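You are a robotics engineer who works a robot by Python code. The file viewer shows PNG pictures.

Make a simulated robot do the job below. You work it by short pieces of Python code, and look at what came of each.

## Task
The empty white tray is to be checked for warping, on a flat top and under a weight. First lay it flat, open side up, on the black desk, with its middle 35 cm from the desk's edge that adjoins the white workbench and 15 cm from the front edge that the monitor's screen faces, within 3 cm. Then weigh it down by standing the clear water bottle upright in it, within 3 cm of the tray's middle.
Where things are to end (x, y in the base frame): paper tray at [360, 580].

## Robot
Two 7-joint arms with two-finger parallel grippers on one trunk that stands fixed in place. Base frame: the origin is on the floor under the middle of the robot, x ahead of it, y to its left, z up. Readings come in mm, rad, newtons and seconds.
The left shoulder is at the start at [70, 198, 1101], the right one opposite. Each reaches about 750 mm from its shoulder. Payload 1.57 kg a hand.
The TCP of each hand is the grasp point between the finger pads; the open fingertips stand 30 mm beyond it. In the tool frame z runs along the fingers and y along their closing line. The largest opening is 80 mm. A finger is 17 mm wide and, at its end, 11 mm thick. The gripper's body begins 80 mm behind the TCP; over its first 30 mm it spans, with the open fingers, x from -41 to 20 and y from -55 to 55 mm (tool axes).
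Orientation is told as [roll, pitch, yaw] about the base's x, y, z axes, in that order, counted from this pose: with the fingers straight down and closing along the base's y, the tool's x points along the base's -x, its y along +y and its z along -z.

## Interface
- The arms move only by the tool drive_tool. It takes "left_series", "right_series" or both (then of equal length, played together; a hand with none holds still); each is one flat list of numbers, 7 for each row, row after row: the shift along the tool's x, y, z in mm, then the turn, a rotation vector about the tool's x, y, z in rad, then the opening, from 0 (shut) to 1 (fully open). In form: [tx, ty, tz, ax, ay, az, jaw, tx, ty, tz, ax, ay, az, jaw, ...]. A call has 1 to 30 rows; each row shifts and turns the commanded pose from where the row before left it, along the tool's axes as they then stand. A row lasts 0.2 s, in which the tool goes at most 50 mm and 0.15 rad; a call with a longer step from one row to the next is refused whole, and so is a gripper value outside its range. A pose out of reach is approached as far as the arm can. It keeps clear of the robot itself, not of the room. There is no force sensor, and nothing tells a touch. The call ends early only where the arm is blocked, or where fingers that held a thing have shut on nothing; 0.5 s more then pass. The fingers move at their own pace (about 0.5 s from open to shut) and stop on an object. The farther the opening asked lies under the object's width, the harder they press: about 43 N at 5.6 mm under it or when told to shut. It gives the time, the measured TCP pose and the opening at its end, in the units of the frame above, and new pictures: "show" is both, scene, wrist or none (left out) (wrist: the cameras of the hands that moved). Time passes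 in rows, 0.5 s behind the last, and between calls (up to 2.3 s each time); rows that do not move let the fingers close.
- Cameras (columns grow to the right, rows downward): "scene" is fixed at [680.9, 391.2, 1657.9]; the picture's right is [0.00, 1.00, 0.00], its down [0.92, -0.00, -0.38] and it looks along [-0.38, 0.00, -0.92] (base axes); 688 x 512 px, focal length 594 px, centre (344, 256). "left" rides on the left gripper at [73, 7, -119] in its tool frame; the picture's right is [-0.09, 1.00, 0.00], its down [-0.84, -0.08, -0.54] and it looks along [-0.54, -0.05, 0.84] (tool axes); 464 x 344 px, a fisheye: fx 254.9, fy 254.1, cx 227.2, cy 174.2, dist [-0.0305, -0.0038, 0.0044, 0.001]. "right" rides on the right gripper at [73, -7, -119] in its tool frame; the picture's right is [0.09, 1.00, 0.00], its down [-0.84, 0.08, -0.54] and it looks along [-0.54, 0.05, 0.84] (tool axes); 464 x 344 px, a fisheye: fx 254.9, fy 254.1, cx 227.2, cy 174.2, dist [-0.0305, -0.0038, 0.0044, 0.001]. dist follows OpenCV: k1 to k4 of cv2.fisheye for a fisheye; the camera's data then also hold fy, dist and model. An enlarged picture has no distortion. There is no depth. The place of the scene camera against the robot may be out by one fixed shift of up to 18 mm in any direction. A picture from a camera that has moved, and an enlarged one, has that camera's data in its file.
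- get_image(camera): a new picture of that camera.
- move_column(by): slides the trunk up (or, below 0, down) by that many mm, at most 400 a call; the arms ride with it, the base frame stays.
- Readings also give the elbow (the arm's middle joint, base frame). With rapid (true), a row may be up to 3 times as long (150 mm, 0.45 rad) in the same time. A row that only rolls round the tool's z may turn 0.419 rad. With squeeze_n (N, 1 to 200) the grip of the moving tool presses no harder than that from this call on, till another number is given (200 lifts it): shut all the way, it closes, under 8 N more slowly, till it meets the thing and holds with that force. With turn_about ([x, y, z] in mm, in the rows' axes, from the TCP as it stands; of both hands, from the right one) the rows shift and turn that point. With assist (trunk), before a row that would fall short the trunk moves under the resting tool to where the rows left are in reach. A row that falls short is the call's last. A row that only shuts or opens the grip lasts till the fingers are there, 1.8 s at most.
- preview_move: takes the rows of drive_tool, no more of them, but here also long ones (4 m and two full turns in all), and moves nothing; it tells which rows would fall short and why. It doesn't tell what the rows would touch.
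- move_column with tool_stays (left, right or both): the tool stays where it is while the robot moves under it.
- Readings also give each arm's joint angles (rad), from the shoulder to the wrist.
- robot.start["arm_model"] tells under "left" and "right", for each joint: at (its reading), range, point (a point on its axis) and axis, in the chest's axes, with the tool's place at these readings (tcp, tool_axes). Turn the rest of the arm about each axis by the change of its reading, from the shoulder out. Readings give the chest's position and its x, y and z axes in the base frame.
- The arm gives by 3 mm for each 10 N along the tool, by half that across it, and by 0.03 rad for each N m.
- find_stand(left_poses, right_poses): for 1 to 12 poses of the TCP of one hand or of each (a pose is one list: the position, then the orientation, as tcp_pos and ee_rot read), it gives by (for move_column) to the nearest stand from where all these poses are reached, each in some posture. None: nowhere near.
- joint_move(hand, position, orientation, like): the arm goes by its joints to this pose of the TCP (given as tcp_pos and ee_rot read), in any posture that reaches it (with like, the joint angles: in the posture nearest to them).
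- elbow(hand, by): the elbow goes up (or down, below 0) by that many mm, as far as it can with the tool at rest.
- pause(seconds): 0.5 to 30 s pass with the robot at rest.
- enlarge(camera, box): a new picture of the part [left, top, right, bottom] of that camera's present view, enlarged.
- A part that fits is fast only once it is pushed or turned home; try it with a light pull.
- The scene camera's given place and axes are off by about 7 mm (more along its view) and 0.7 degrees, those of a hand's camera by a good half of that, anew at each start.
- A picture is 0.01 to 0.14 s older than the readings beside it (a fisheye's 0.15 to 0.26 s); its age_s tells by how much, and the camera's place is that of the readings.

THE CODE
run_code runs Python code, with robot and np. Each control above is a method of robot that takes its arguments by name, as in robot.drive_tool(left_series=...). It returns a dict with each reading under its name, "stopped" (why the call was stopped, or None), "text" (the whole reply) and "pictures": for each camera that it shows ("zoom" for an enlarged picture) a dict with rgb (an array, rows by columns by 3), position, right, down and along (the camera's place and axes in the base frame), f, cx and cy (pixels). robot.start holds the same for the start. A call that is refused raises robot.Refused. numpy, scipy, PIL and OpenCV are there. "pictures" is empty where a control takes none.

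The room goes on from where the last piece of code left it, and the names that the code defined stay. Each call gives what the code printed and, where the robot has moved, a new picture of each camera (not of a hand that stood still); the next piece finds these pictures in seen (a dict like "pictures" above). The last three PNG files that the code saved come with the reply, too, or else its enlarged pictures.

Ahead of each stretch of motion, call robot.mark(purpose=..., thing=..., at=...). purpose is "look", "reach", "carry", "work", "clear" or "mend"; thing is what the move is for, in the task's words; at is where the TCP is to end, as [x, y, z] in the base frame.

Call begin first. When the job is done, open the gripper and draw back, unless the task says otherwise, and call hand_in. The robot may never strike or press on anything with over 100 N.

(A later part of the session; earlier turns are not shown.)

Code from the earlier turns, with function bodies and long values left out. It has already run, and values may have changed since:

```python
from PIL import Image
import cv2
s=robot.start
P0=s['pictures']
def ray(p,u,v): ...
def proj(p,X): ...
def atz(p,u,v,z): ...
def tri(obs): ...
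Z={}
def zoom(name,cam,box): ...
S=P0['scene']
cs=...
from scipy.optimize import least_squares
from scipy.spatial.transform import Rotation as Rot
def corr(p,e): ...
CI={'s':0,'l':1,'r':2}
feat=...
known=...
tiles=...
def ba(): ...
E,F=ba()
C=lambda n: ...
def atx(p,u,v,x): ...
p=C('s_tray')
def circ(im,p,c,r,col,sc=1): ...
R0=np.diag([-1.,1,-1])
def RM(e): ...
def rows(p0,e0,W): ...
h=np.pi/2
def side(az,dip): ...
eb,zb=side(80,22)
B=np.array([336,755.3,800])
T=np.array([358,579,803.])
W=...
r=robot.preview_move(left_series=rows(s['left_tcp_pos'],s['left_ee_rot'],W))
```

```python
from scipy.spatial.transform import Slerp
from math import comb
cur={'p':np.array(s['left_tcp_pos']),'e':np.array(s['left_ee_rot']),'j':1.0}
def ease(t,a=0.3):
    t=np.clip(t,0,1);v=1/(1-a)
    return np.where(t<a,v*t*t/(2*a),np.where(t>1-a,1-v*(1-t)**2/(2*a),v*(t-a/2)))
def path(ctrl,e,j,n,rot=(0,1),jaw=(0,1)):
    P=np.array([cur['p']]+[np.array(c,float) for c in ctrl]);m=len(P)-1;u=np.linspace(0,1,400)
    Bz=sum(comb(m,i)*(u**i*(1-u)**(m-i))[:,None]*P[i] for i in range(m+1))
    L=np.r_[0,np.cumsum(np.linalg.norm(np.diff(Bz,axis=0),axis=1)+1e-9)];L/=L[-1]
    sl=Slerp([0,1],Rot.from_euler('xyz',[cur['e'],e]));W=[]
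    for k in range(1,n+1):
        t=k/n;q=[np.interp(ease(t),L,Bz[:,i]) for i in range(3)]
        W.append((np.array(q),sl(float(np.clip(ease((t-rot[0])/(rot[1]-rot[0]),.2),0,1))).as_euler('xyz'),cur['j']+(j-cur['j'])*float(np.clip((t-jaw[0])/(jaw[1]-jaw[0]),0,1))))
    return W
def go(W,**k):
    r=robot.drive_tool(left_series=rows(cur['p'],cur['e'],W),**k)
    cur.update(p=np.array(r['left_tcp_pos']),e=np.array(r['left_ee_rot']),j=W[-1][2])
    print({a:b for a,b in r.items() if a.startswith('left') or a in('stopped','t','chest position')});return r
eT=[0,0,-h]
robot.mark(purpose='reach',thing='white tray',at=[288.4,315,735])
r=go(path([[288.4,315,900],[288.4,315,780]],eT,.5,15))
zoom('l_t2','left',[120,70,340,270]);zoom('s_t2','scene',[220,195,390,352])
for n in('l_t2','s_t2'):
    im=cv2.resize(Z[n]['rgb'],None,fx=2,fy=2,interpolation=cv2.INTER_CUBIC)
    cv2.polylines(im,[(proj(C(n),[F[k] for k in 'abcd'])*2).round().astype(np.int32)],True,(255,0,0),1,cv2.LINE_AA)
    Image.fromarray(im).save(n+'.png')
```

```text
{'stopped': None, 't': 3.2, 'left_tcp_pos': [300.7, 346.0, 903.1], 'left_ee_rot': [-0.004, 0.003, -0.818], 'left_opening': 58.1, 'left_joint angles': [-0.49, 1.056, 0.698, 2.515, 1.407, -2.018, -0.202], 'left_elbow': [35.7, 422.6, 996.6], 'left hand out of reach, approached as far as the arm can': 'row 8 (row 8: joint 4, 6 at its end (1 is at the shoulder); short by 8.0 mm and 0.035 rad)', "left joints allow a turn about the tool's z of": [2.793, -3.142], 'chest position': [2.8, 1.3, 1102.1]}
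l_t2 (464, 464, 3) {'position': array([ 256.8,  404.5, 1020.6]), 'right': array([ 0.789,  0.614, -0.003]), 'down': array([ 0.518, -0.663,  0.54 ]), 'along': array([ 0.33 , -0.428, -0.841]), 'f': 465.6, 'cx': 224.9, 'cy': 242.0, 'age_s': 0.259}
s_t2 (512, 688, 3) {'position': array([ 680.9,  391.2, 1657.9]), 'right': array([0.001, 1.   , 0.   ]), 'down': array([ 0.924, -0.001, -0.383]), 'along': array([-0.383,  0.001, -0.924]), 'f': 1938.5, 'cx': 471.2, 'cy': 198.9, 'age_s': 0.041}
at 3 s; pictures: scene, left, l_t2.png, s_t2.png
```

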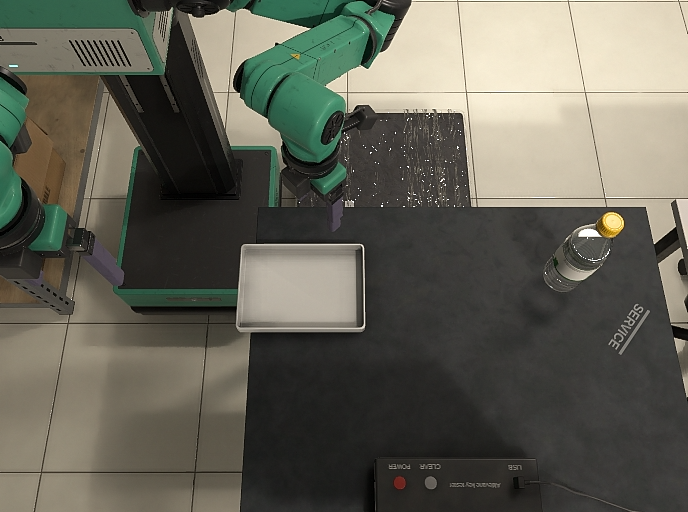

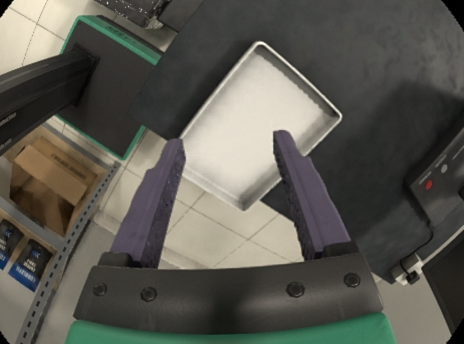

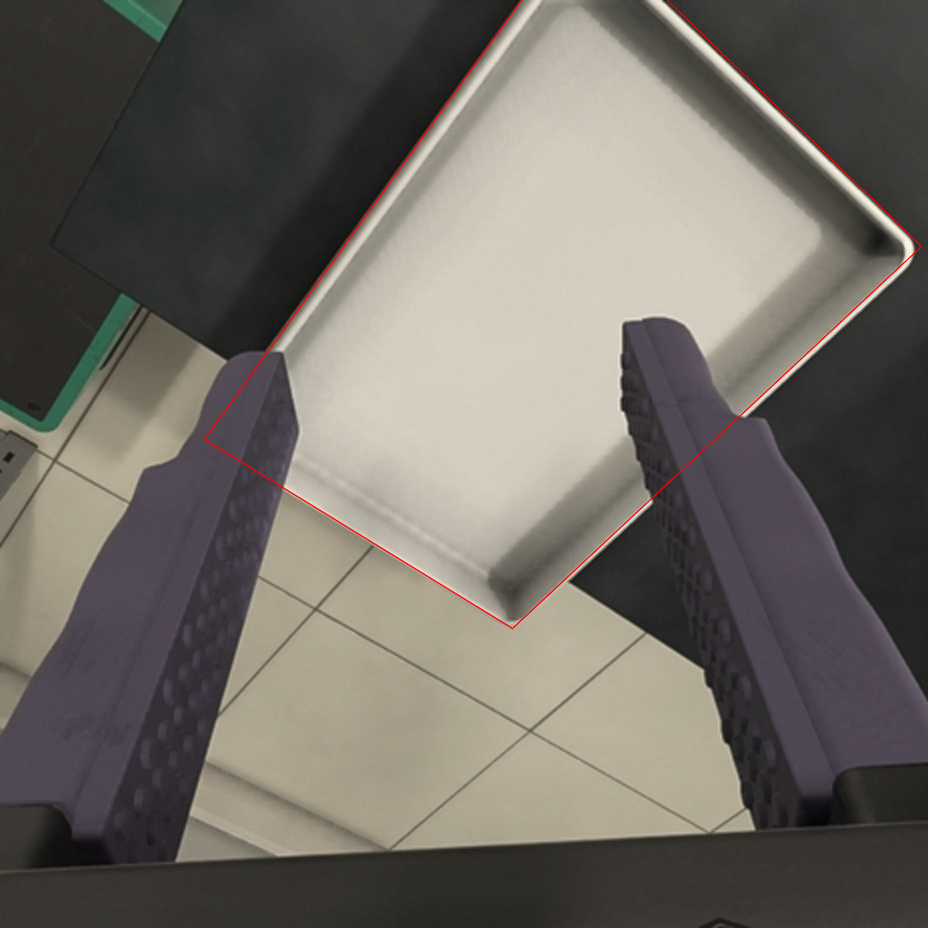

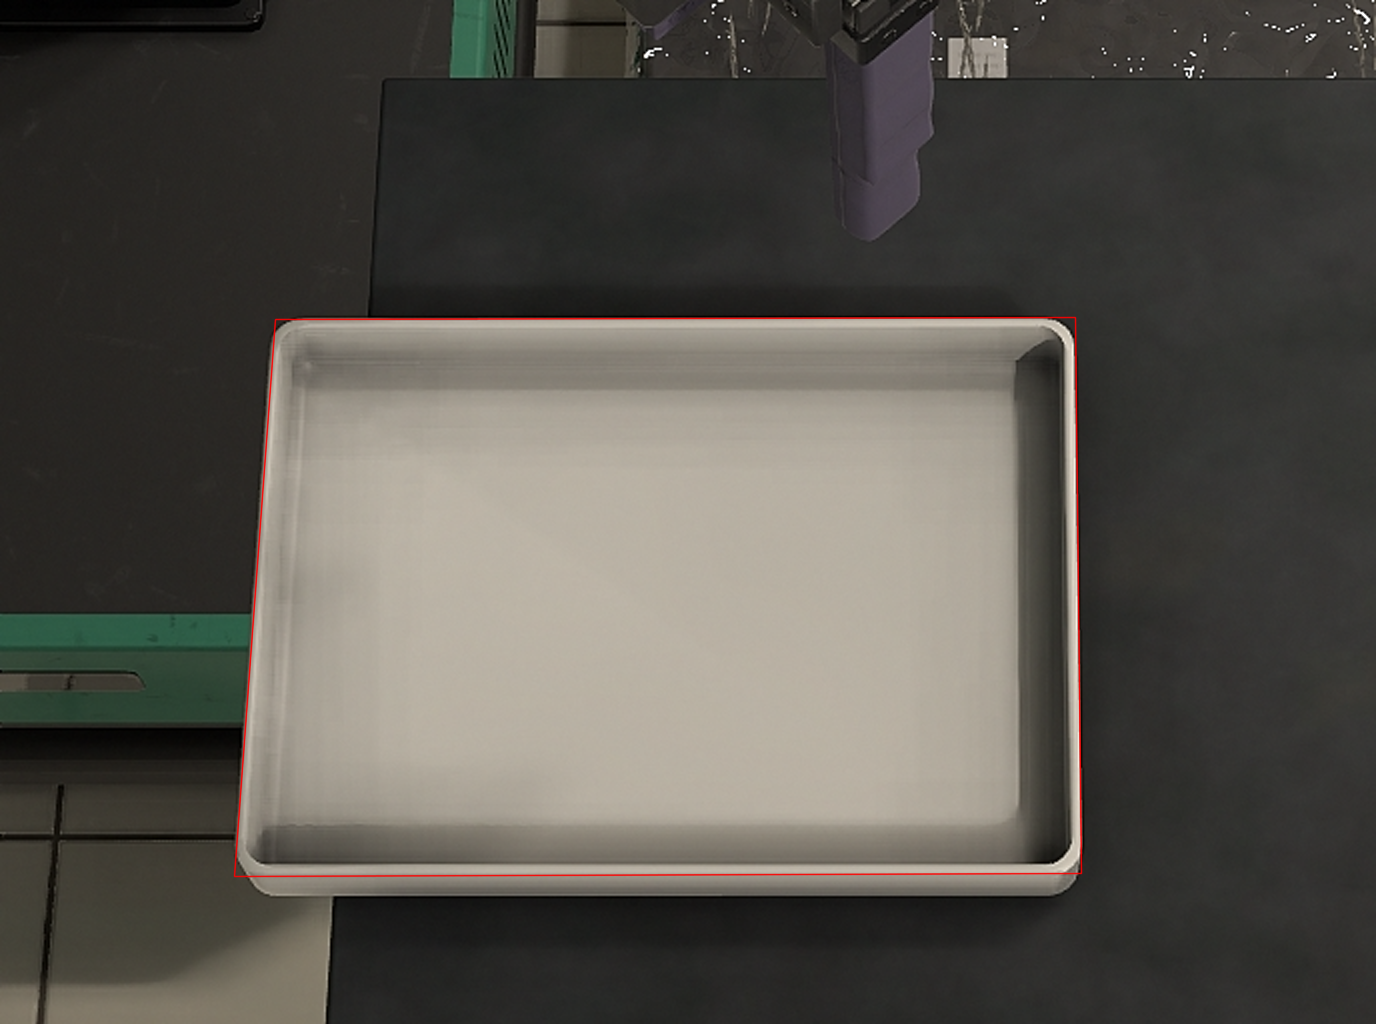

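```python
def pv(W):
    t=robot.preview_move(left_series=rows(cur['p'],cur['e'],W))['text'];print('preview:',t);return t.startswith('every row')
cur['j']=58.1/80
W=path([[300,344,850],[288.4,315,805],[288.4,315,770]],eT,.5,9)
if pv(W):
    r=go(W)
    zoom('l_t3','left',[120,50,340,250]);zoom('s_t3','scene',[220,195,390,352])
    for n in('l_t3','s_t3'):
        im=cv2.resize(Z[n]['rgb'],None,fx=2,fy=2,interpolation=cv2.INTER_CUBIC)
        cv2.polylines(im,[(proj(C(n),[F[k] for k in 'abcd'])*2).round().astype(np.int32)],True,(255,0,0),1,cv2.LINE_AA)
        Image.fromarray(im).save(n+'.png')
```

```text
preview: left hand would fall short: row 3 (row 3: joint 4, 6 at its end (1 is at the shoulder); short by 10.0 mm and 0.052 rad; another posture of the arm reaches the last pose; with assist the robot looks for a place from which the rows are in reach)
at 3 s; pictures: scene
```

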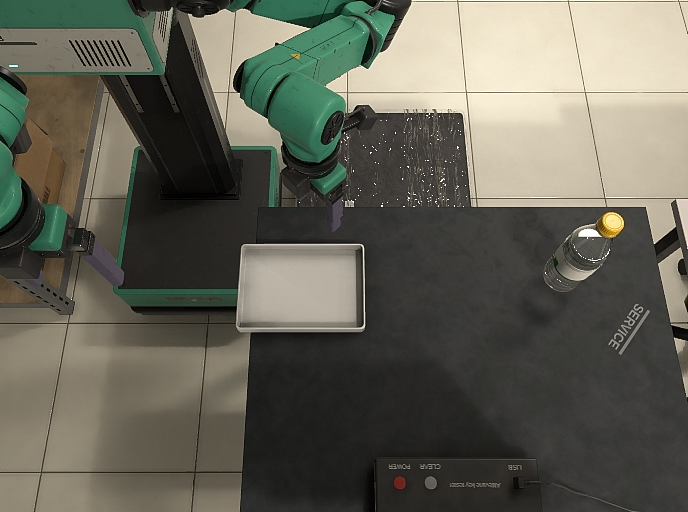

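```python
W=path([[304,349,860],[300,342,805],[288.4,319,762]],eT,.5,9)
print([round(float(np.linalg.norm(w[0]+[0,0,210]-np.array([70.4,197.7,1102.9]))),1) for w in W])
if pv(W+[([288.4,315,735],eT,.5)]):
    r=go(W)
    zoom('l_t3','left',[120,50,340,250]);zoom('s_t3','scene',[220,195,390,352])
    for n in('l_t3','s_t3'):
        im=cv2.resize(Z[n]['rgb'],None,fx=2,fy=2,interpolation=cv2.INTER_CUBIC)
        cv2.polylines(im,[(proj(C(n),[F[k] for k in 'abcd'])*2).round().astype(np.int32)],True,(255,0,0),1,cv2.LINE_AA)
        Image.fromarray(im).save(n+'.png')
```

```text
[274.4, 275.1, 276.3, 277.5, 278.9, 280.2, 281.2, 281.6, 281.7]
preview: every row is in reach
{'stopped': None, 't': 5.6, 'left_tcp_pos': [285.5, 319.3, 760.7], 'left_ee_rot': [0.0, 0.001, -1.569], 'left_opening': 39.0, 'left_joint angles': [-0.841, 1.119, 0.342, 2.464, 0.955, -1.485, -0.911], 'left_elbow': [14.5, 425.3, 1013.6], "left joints allow a turn about the tool's z of": [2.094, -4.363], 'chest position': [2.2, 1.9, 1101.0]}
l_t3 (464, 464, 3) {'position': array([294.1, 392.4, 880.2]), 'right': array([ 0.996, -0.089, -0.001]), 'down': array([-0.075, -0.838,  0.541]), 'along': array([-0.049, -0.539, -0.841]), 'f': 450.6, 'cx': 224.8, 'cy': 288.5, 'age_s': 0.255}
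s_t3 (512, 688, 3) {'position': array([ 680.9,  391.2, 1657.9]), 'right': array([0.001, 1.   , 0.   ]), 'down': array([ 0.924, -0.001, -0.383]), 'along': array([-0.383,  0.001, -0.924]), 'f': 1938.5, 'cx': 471.2, 'cy': 198.9, 'age_s': 0.037}
at 6 s; pictures: scene, left, l_t3.png, s_t3.png
```

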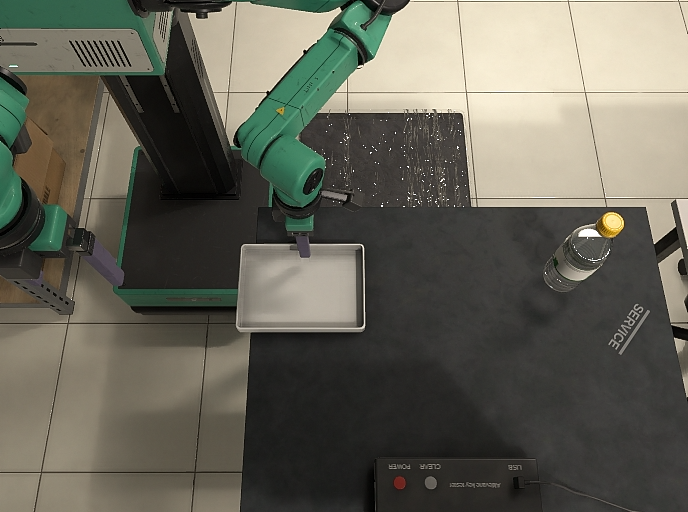

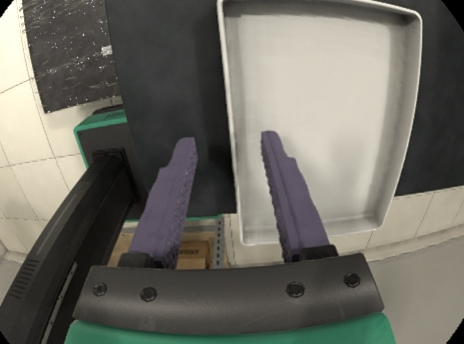

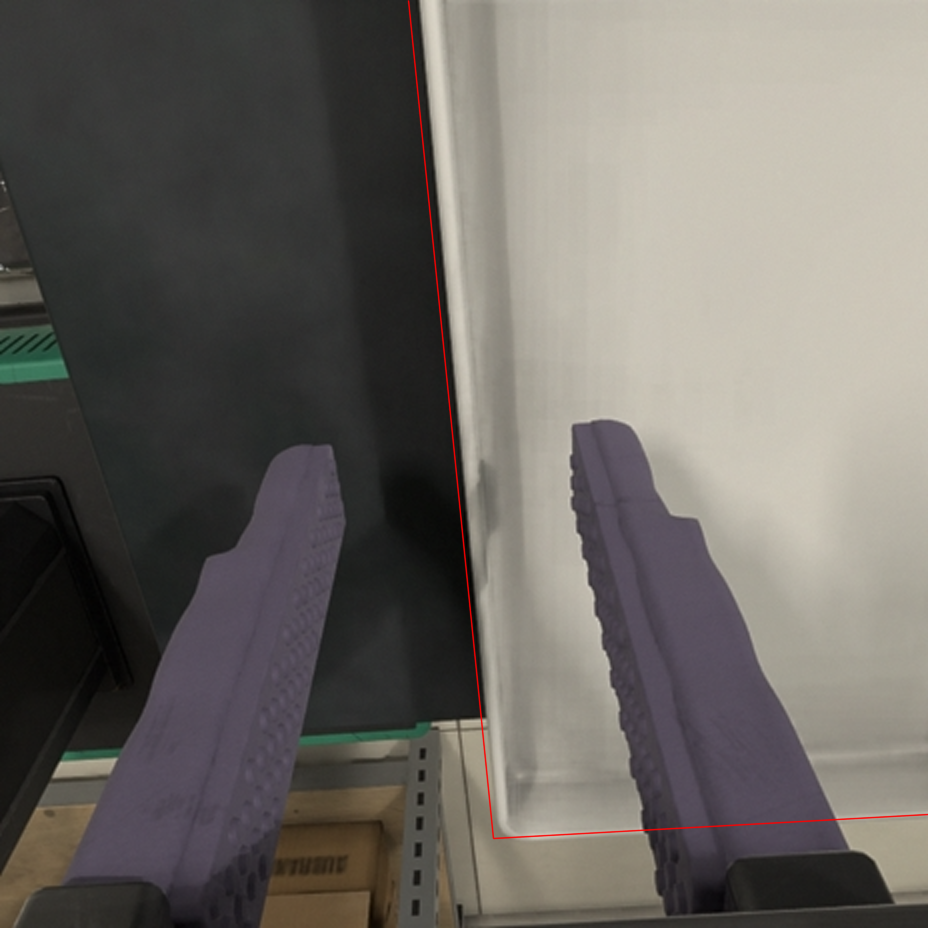

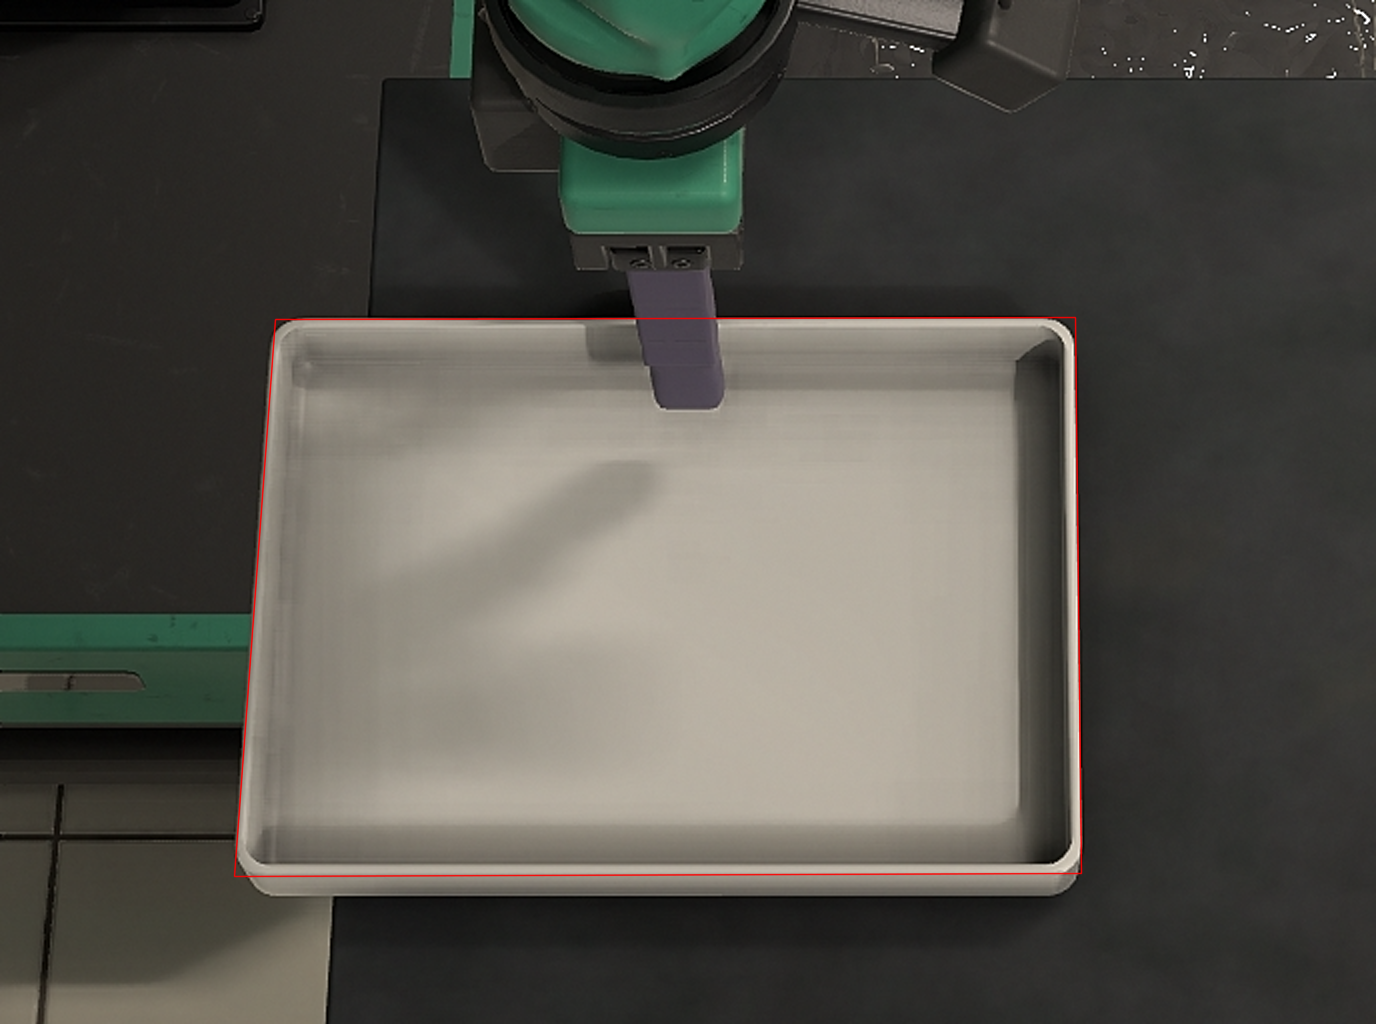

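```python
Z['l_w3']=seen['left']
im=cv2.resize(Z['l_w3']['rgb'],None,fx=3,fy=3,interpolation=cv2.INTER_CUBIC)
def poly(im,p,pts,col,sc,closed=True):
    pts=list(pts)+([pts[0]] if closed else [])
    Q=np.concatenate([np.linspace(a,b,30) for a,b in zip(pts[:-1],pts[1:])])
    cv2.polylines(im,[((proj(p,Q)+.5)*sc-.5).round().astype(np.int32)],False,col,1,cv2.LINE_AA)
poly(im,C('l_w3'),[F[k] for k in 'abcd'],(255,0,0),3)
poly(im,C('l_w3'),[[291,213,702],[291,417,702],[434,417,702],[434,213,702]],(0,0,255),3)
poly(im,C('l_w3'),[[204.5,450,698],F['dR'],[600,230.5,698]],(0,255,0),3,False)
Image.fromarray(im).save('w3.png')
```

```text
at 6 s; pictures: w3.png
```

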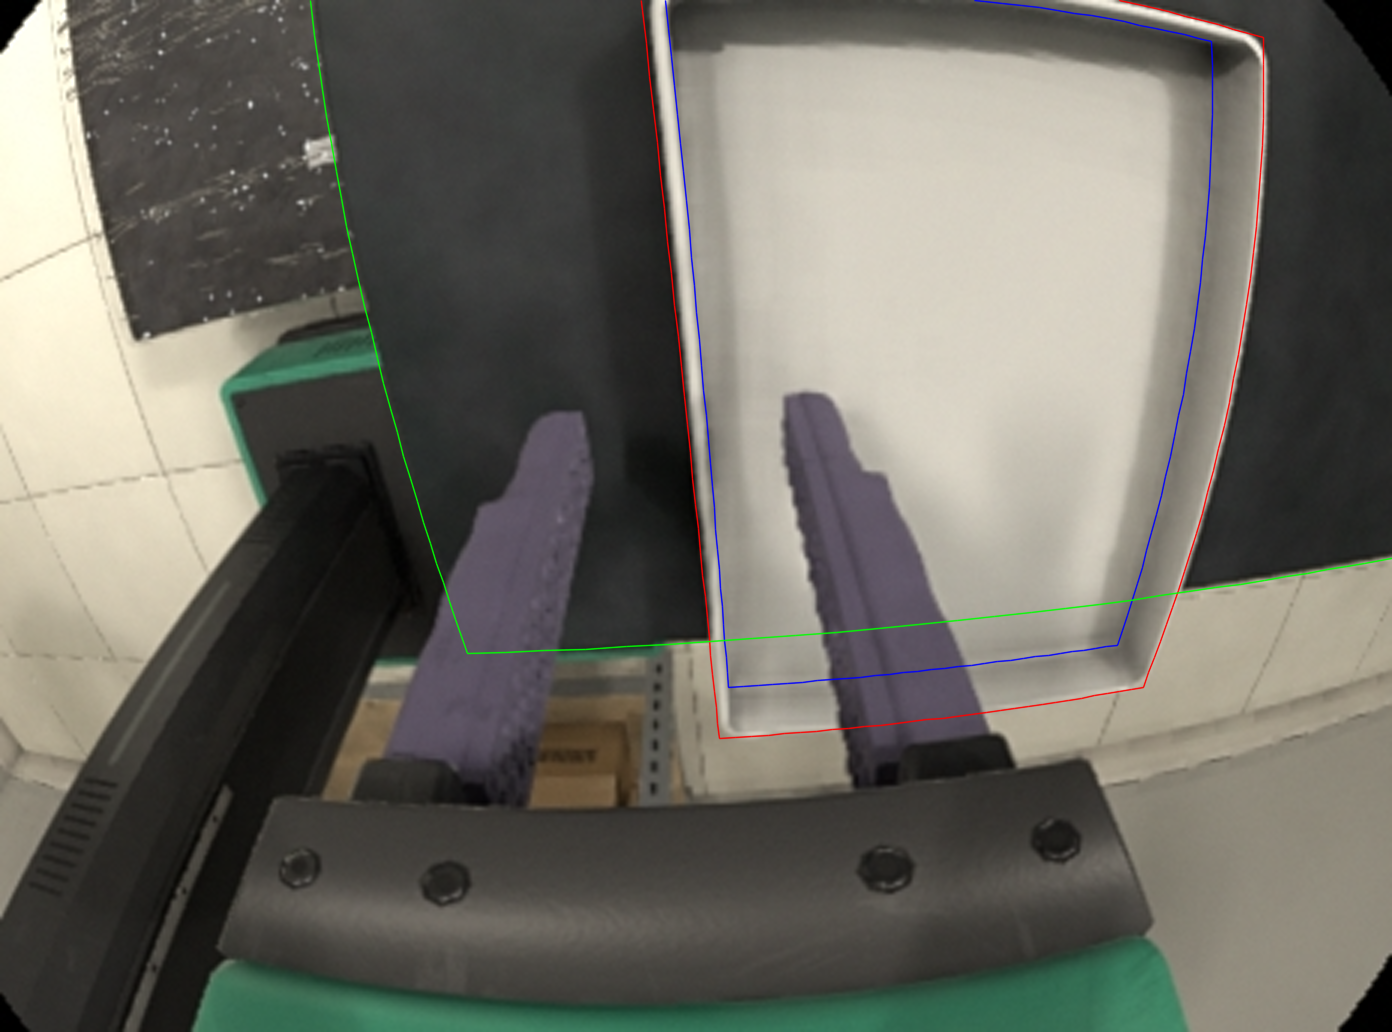

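```python
robot.mark(purpose='reach',thing='white tray',at=[289.5,315,735.5])
W=path([[289.5,315,750],[289.5,315,735.5]],eT,.3,3)
W+=[(W[-1][0],eT,0.)]
if pv(W):
    r=go(W);gT=cur['p'].copy()
    zoom('l_t4','left',[120,50,340,250]);zoom('s_t4','scene',[220,195,390,352])
```

```text
preview: every row is in reach
{'stopped': None, 't': 7.1, 'left_tcp_pos': [289.9, 314.2, 736.0], 'left_ee_rot': [0.003, 0.002, -1.568], 'left_opening': 1.9, 'left_joint angles': [-0.794, 1.182, 0.199, 2.407, 0.908, -1.382, -0.864], 'left_elbow': [27.1, 432.2, 1015.6], "left joints allow a turn about the tool's z of": [2.269, -4.887], 'chest position': [2.2, 1.9, 1101.0]}
l_t4 (464, 464, 3) {'position': array([296.3, 387.8, 855.1]), 'right': array([ 0.996, -0.089,  0.002]), 'down': array([-0.075, -0.836,  0.544]), 'along': array([-0.047, -0.542, -0.839]), 'f': 450.6, 'cx': 224.8, 'cy': 288.5, 'age_s': 0.228}
s_t4 (512, 688, 3) {'position': array([ 680.9,  391.2, 1657.9]), 'right': array([0.001, 1.   , 0.   ]), 'down': array([ 0.924, -0.001, -0.383]), 'along': array([-0.383,  0.001, -0.924]), 'f': 1938.5, 'cx': 471.2, 'cy': 198.9, 'age_s': 0.044}
at 7 s; pictures: scene, left, l_t4.png, s_t4.png
```

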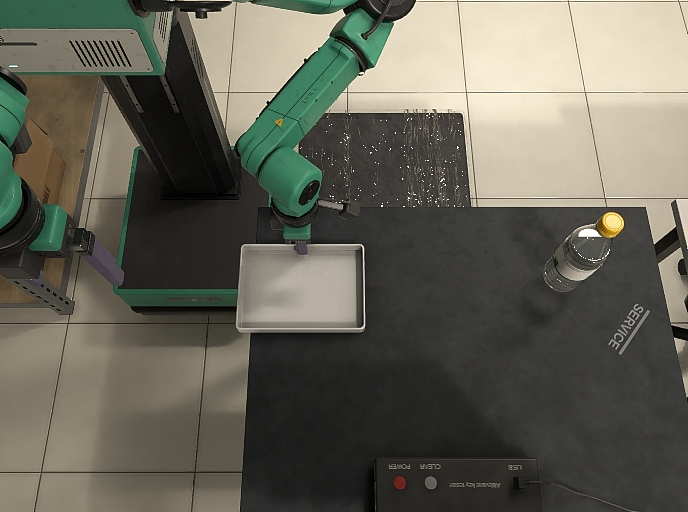

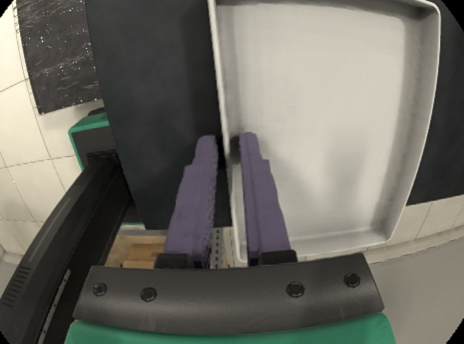

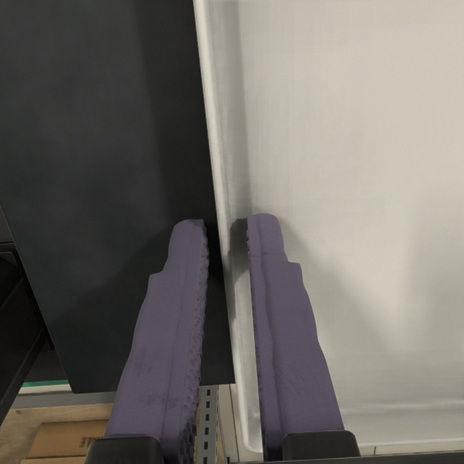

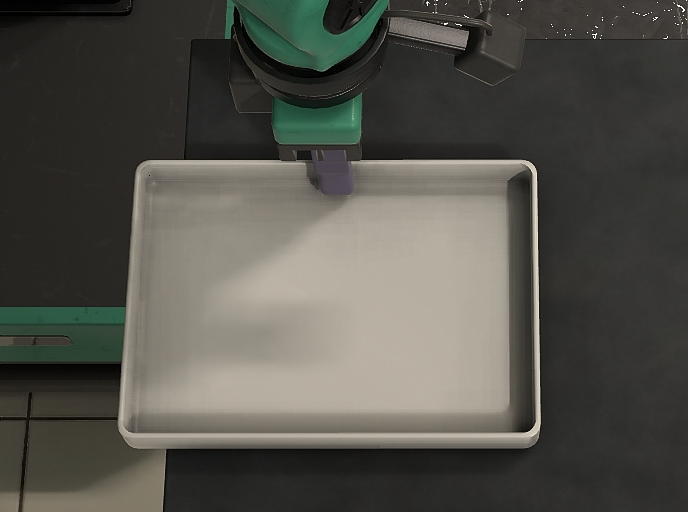

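```python
robot.mark(purpose='carry',thing='white tray',at=[286,579,736])
W=path([[290,314,785],[290,330,790],[286,579,795],[286,579,757]],eT,0.,13)
if pv(W):
    r=go(W)
    Z['l_w5']=robot.get_image(camera='left')['pictures']['left'];zoom('s_t5','scene',[370,195,600,366])
    d=cur['p']-gT+[1,0,0]
    for n in('l_w5','s_t5'):
        sc=3 if n[0]=='l' else 2
        im=cv2.resize(Z[n]['rgb'],None,fx=sc,fy=sc,interpolation=cv2.INTER_CUBIC)
        poly(im,C(n),[F[k]+d for k in 'abcd'],(255,0,0),sc)
        Image.fromarray(im).save(n+'.png')
```

```text
preview: every row is in reach
{'stopped': 'stopped in row 9 (left hand): the held thing left the tool; the commanded pose is now the measured one', 't': 9.2, 'left_tcp_pos': [287.3, 504.3, 784.8], 'left_ee_rot': [0.002, -0.008, -1.57], 'left_opening': 0.0, 'left_joint angles': [-0.789, 0.998, 0.728, 1.967, 1.159, -1.59, -1.578], 'left_elbow': [0.4, 420.0, 1002.7], "left joints allow a turn about the tool's z of": [1.396, -4.887], 'chest position': [2.0, 3.0, 1099.4]}
s_t5 (512, 688, 3) {'position': array([ 680.9,  391.2, 1657.9]), 'right': array([0.001, 1.   , 0.   ]), 'down': array([ 0.924, -0.001, -0.383]), 'along': array([-0.383,  0.001, -0.924]), 'f': 1778.1, 'cx': -77.8, 'cy': 182.7, 'age_s': 0.022}
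at 9 s; pictures: scene, left, l_w5.png, s_t5.png
```

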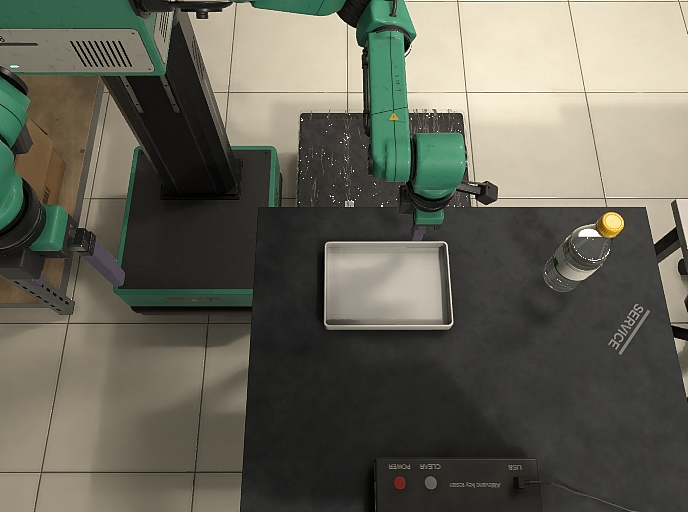

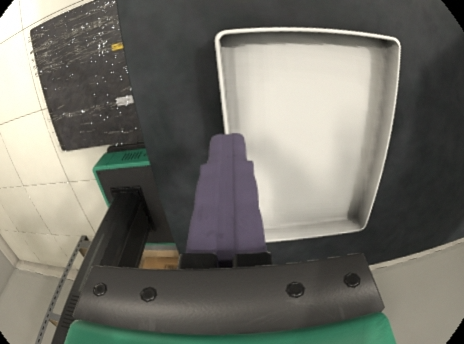

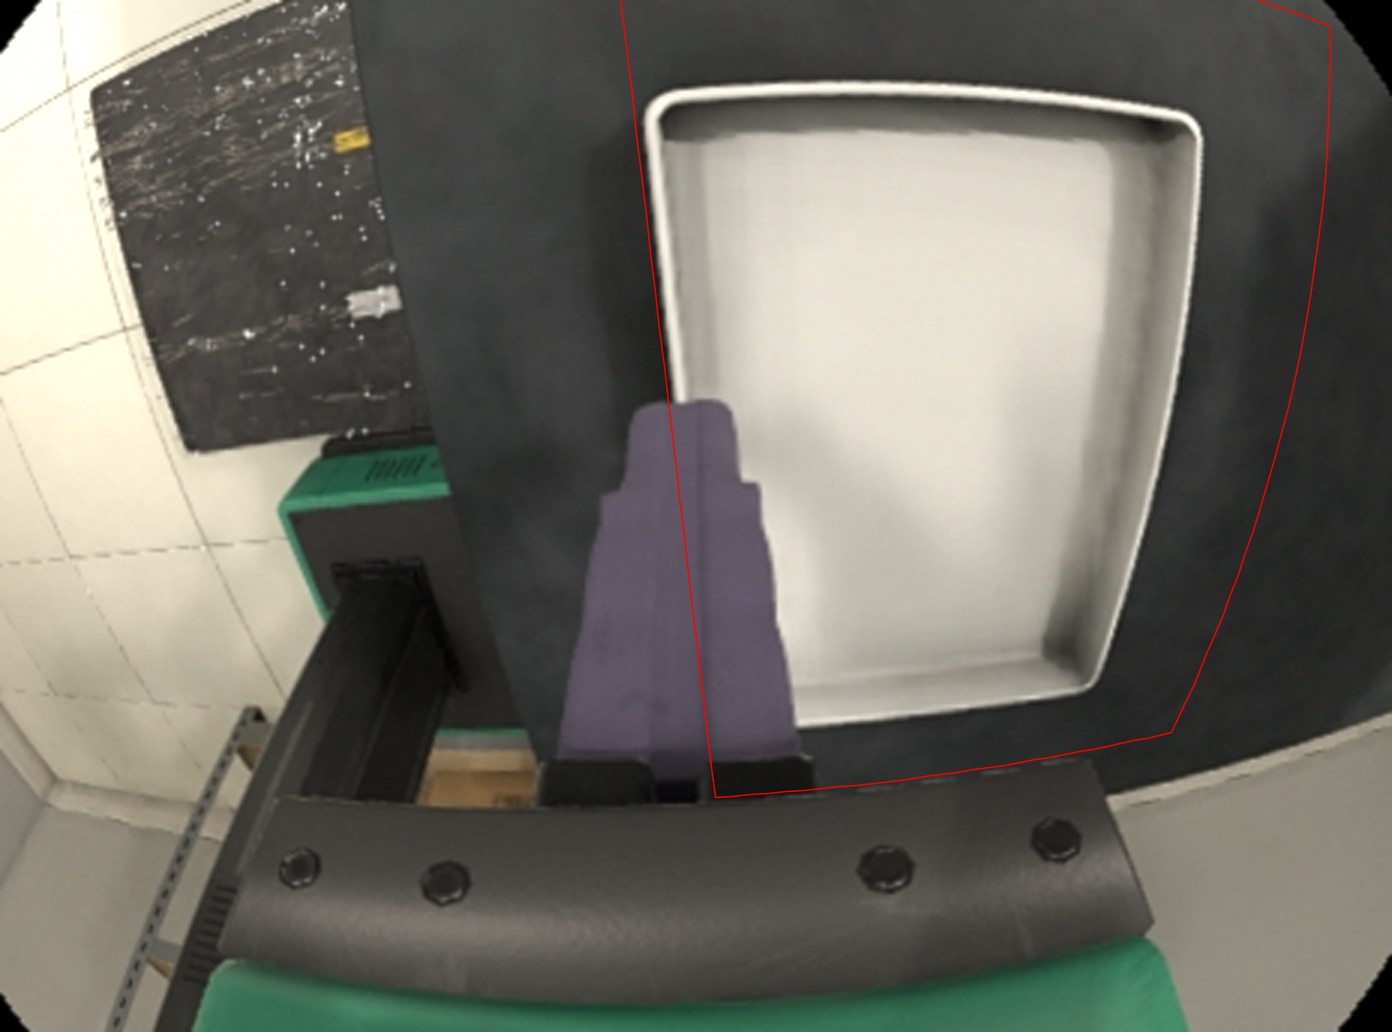

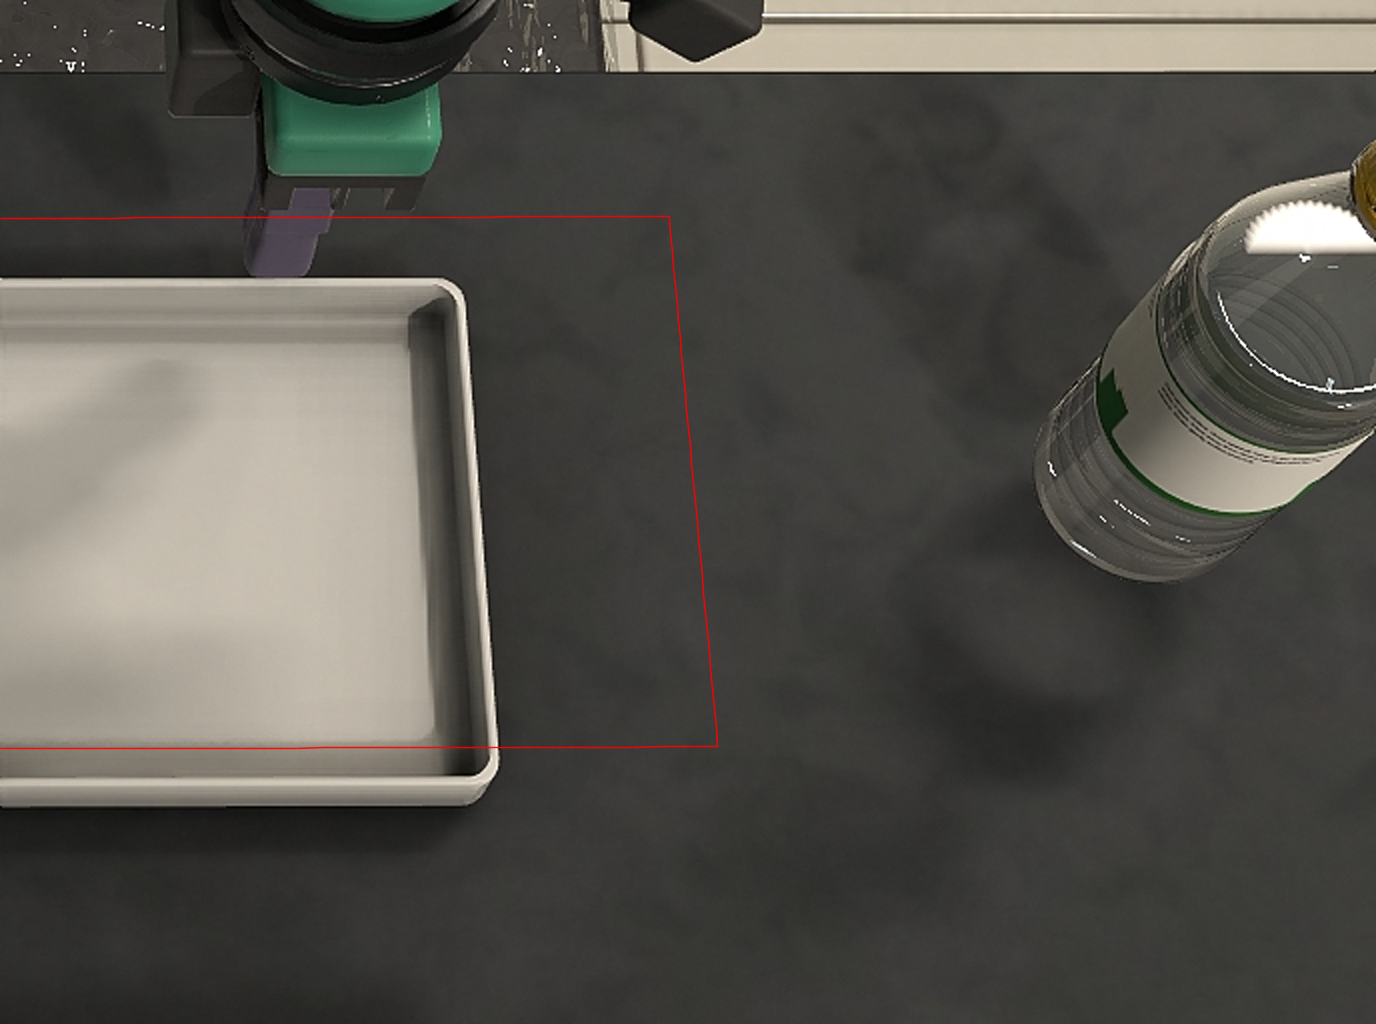

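```python
for x in (297,299,301,303): print(x,atx(C('s_t4'),337,195,x), atx(C('s_t5'),140,138,x-2.6-1)-[0,0,48.8], atx(C('s_t3'),345,204.5,x-4.4+18.5)-[0,0,24.7])
zoom('s_t6','scene',[305,215,475,342]);zoom('l_t6','left',[170,10,420,260])
d=np.array([-3.5,144,0])
for n in('l_w5','s_t6'):
    sc=3 if n[0]=='l' else 2
    im=cv2.resize(Z[n]['rgb'],None,fx=sc,fy=sc,interpolation=cv2.INTER_CUBIC)
    poly(im,C(n),[F[k]+d for k in 'abcd'],(255,0,0),sc)
    Image.fromarray(im).save(n+'.png')
```

```text
297 [297.    313.37  696.667] [293.4   506.063 699.702] [311.1   319.258 693.457]
299 [299.    313.732 701.575] [295.4   505.444 704.303] [313.1   319.602 698.434]
301 [301.    314.093 706.483] [297.4   504.824 708.903] [315.1   319.946 703.412]
303 [303.    314.455 711.391] [299.4   504.205 713.503] [317.1  320.29 708.39]
s_t6 (512, 688, 3) {'position': array([ 680.9,  391.2, 1657.9]), 'right': array([0.001, 1.   , 0.   ]), 'down': array([ 0.924, -0.001, -0.383]), 'along': array([-0.383,  0.001, -0.924]), 'f': 2396.4, 'cx': 158.6, 'cy': 165.3, 'age_s': 0.022}
l_t6 (464, 464, 3) {'position': array([293.9, 580. , 901.5]), 'right': array([ 0.996, -0.091,  0.004]), 'down': array([-0.079, -0.833,  0.547]), 'along': array([-0.047, -0.545, -0.837]), 'f': 302.7, 'cx': 83.4, 'cy': 324.1, 'age_s': 0.24}
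at 9 s; pictures: l_t6.png, l_w5.png, s_t6.png
```

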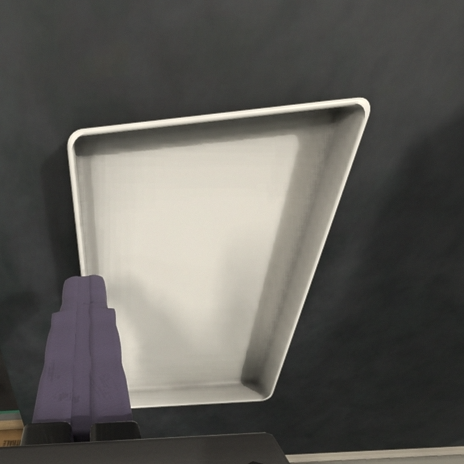

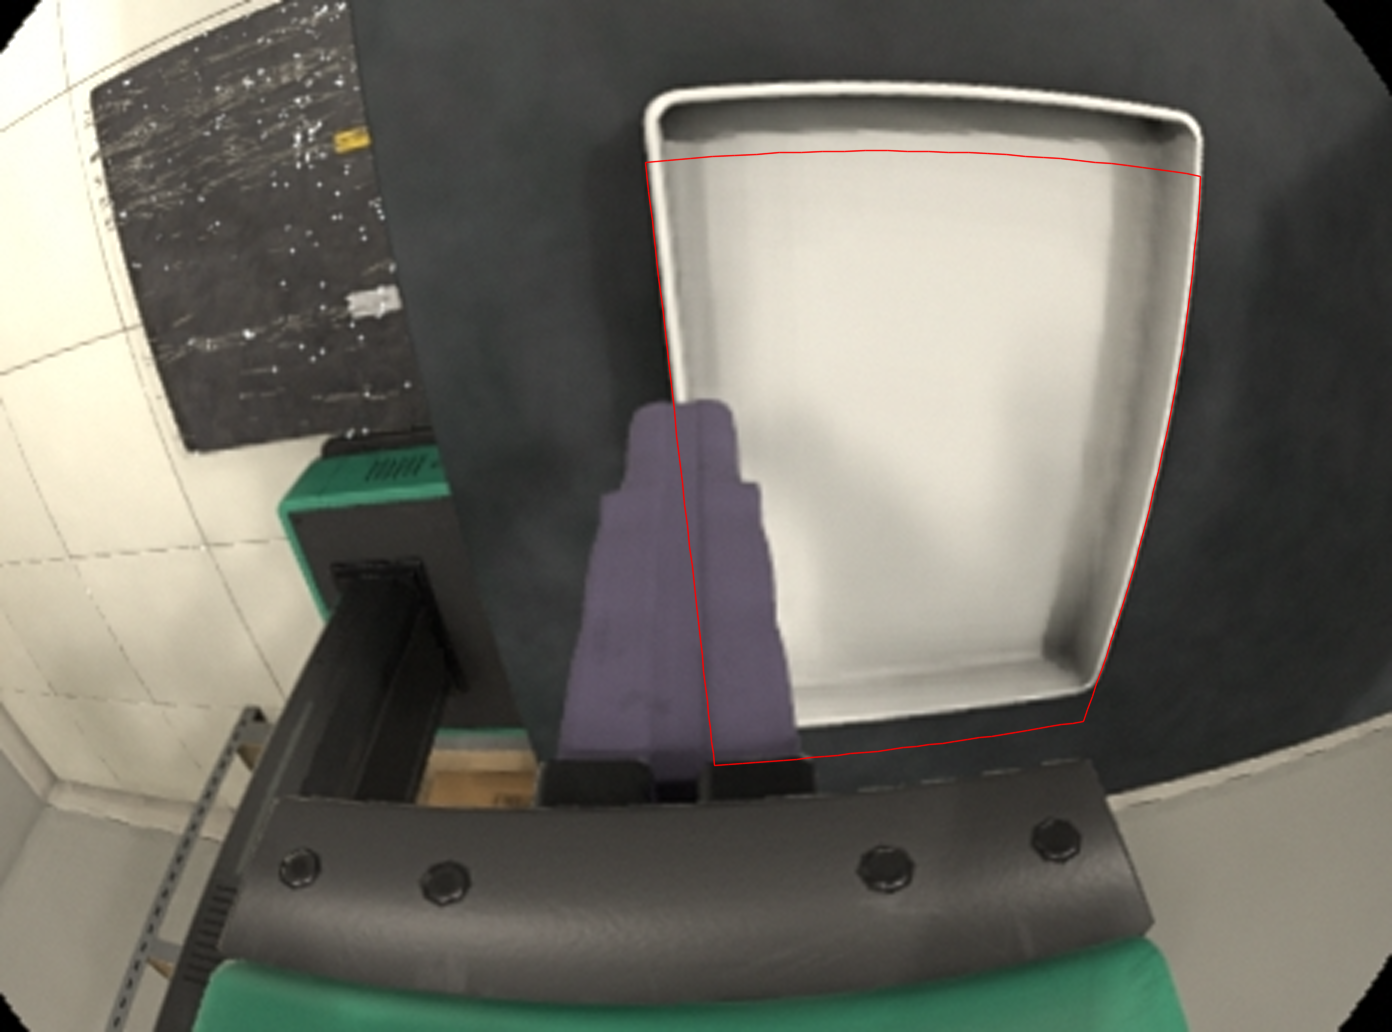

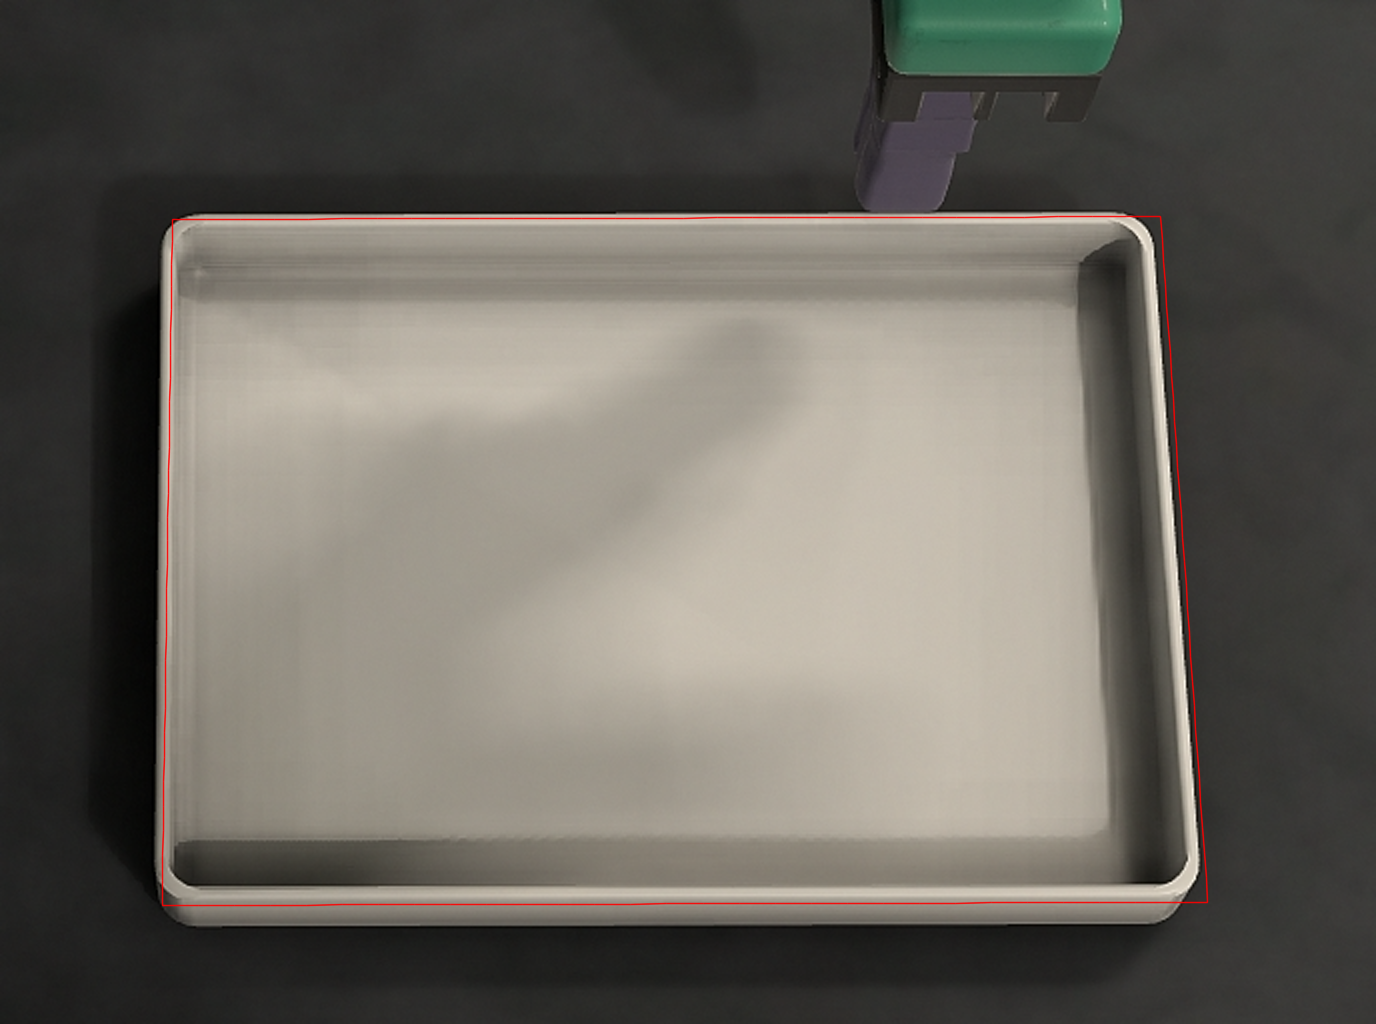

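```python
robot.mark(purpose='mend',thing='white tray',at=[285.2,457,734])
r=robot.pause(seconds=0.5);print(r['left_tcp_pos'],r['left_ee_rot'],r['left_opening'])
cur.update(p=np.array(r['left_tcp_pos']),e=np.array(r['left_ee_rot']),j=0.)
W=path([[285.2,457,785],[285.2,457,775],[285.2,457,734]],eT,.35,6,jaw=(0,.3))
W+=[(W[-1][0],eT,0.)]*2
if pv(W):
    r=go(W);gT=cur['p'].copy();geT=cur['e'].copy()
    zoom('l_t7','left',[170,90,290,210]);zoom('s_t7','scene',[305,215,475,342])
```

```text
[287.5, 504.4, 784.6] [0.002, -0.009, -1.57] 0.0
preview: every row is in reach
{'stopped': None, 't': 12.1, 'left_tcp_pos': [284.2, 458.1, 735.1], 'left_ee_rot': [-0.001, 0.002, -1.568], 'left_opening': 2.0, 'left_joint angles': [-0.801, 0.967, 0.524, 2.049, 1.033, -1.454, -1.438], 'left_elbow': [-7.9, 411.4, 992.0], "left joints allow a turn about the tool's z of": [1.571, -6.109], 'chest position': [1.4, 1.0, 1100.1]}
l_t7 (464, 464, 3) {'position': array([291.8, 530.9, 852.2]), 'right': array([ 0.996, -0.089,  0.   ]), 'down': array([-0.075, -0.838,  0.54 ]), 'along': array([-0.048, -0.538, -0.842]), 'f': 925.3, 'cx': 220.6, 'cy': 328.3, 'age_s': 0.248}
s_t7 (512, 688, 3) {'position': array([ 680.9,  391.2, 1657.9]), 'right': array([0.001, 1.   , 0.   ]), 'down': array([ 0.924, -0.001, -0.383]), 'along': array([-0.383,  0.001, -0.924]), 'f': 2396.4, 'cx': 158.6, 'cy': 165.3, 'age_s': 0.031}
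at 12 s; pictures: scene, left, l_t7.png, s_t7.png
```

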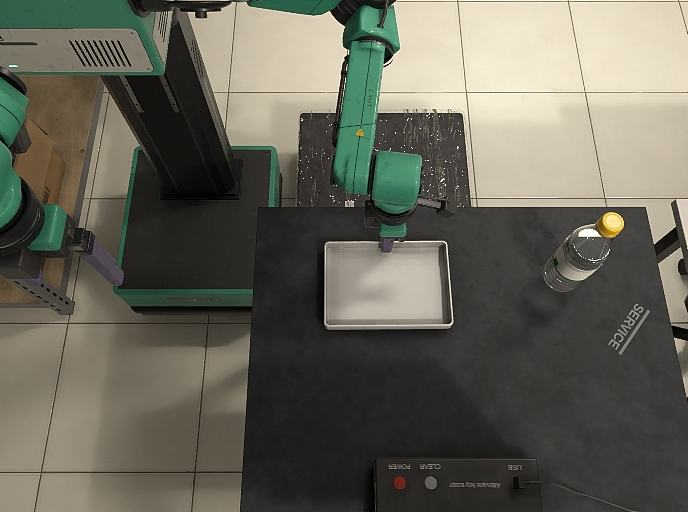

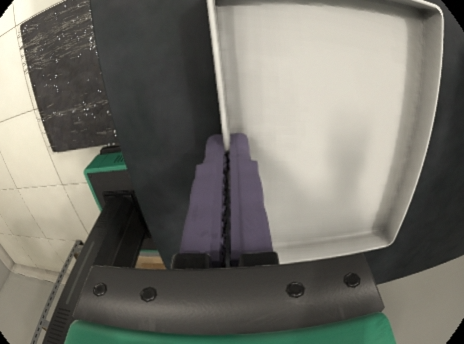

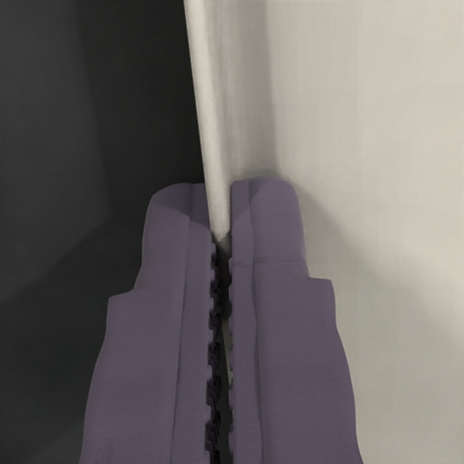

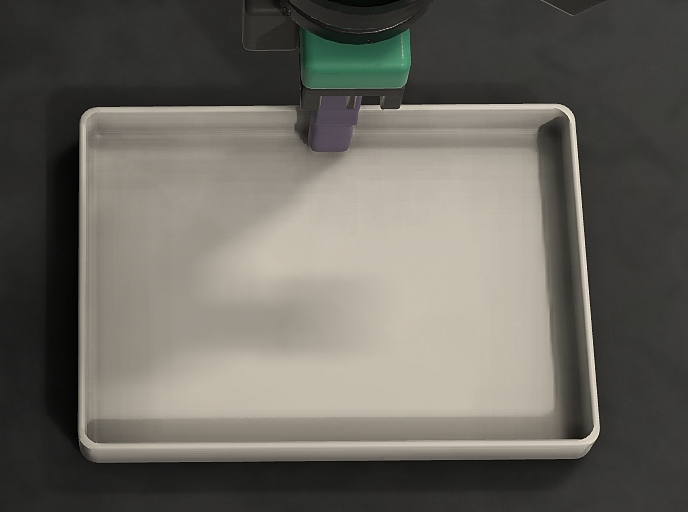

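```python
pe=gT+[2,122,0]
robot.mark(purpose='carry',thing='white tray',at=[float(v) for v in pe])
W=[]
n=11
for k in range(1,n+1):
    t=k/n;a=float(ease((t-.06)/.88,.35));lift=6*min(1,k/2,(n-k)/2)
    W.append((gT+(pe-gT)*a+[0,0,lift],geT,0.))
if pv(W):
    r=go(W)
    zoom('l_t8','left',[170,90,290,210]);zoom('s_t8','scene',[380,215,550,342])
    for nm in('s_t8',):
        im=cv2.resize(Z[nm]['rgb'],None,fx=2,fy=2,interpolation=cv2.INTER_CUBIC)
        poly(im,C(nm),[np.array([360+a,580+b,721.7]) for a,b in [(-75,-105),(-75,105),(75,105),(75,-105)]],(255,0,0),2)
        Image.fromarray(im).save(nm+'.png')
```

```text
preview: every row is in reach
{'stopped': None, 't': 14.7, 'left_tcp_pos': [286.2, 577.9, 734.3], 'left_ee_rot': [0.003, 0.001, -1.571], 'left_opening': 2.0, 'left_joint angles': [-0.667, 1.148, 0.501, 1.541, 1.237, -1.358, -1.799], 'left_elbow': [32.1, 432.2, 1012.2], "left joints allow a turn about the tool's z of": [1.222, -5.76], 'chest position': [3.1, 2.4, 1100.0]}
l_t8 (464, 464, 3) {'position': array([293.3, 652.7, 853.3]), 'right': array([ 0.996, -0.091,  0.001]), 'down': array([-0.077, -0.838,  0.54 ]), 'along': array([-0.048, -0.538, -0.842]), 'f': 925.3, 'cx': 220.6, 'cy': 328.3, 'age_s': 0.259}
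s_t8 (512, 688, 3) {'position': array([ 680.9,  391.2, 1657.9]), 'right': array([0.001, 1.   , 0.   ]), 'down': array([ 0.924, -0.001, -0.383]), 'along': array([-0.383,  0.001, -0.924]), 'f': 2396.4, 'cx': -143.8, 'cy': 165.3, 'age_s': 0.041}
at 15 s; pictures: scene, left, l_t8.png, s_t8.png
```

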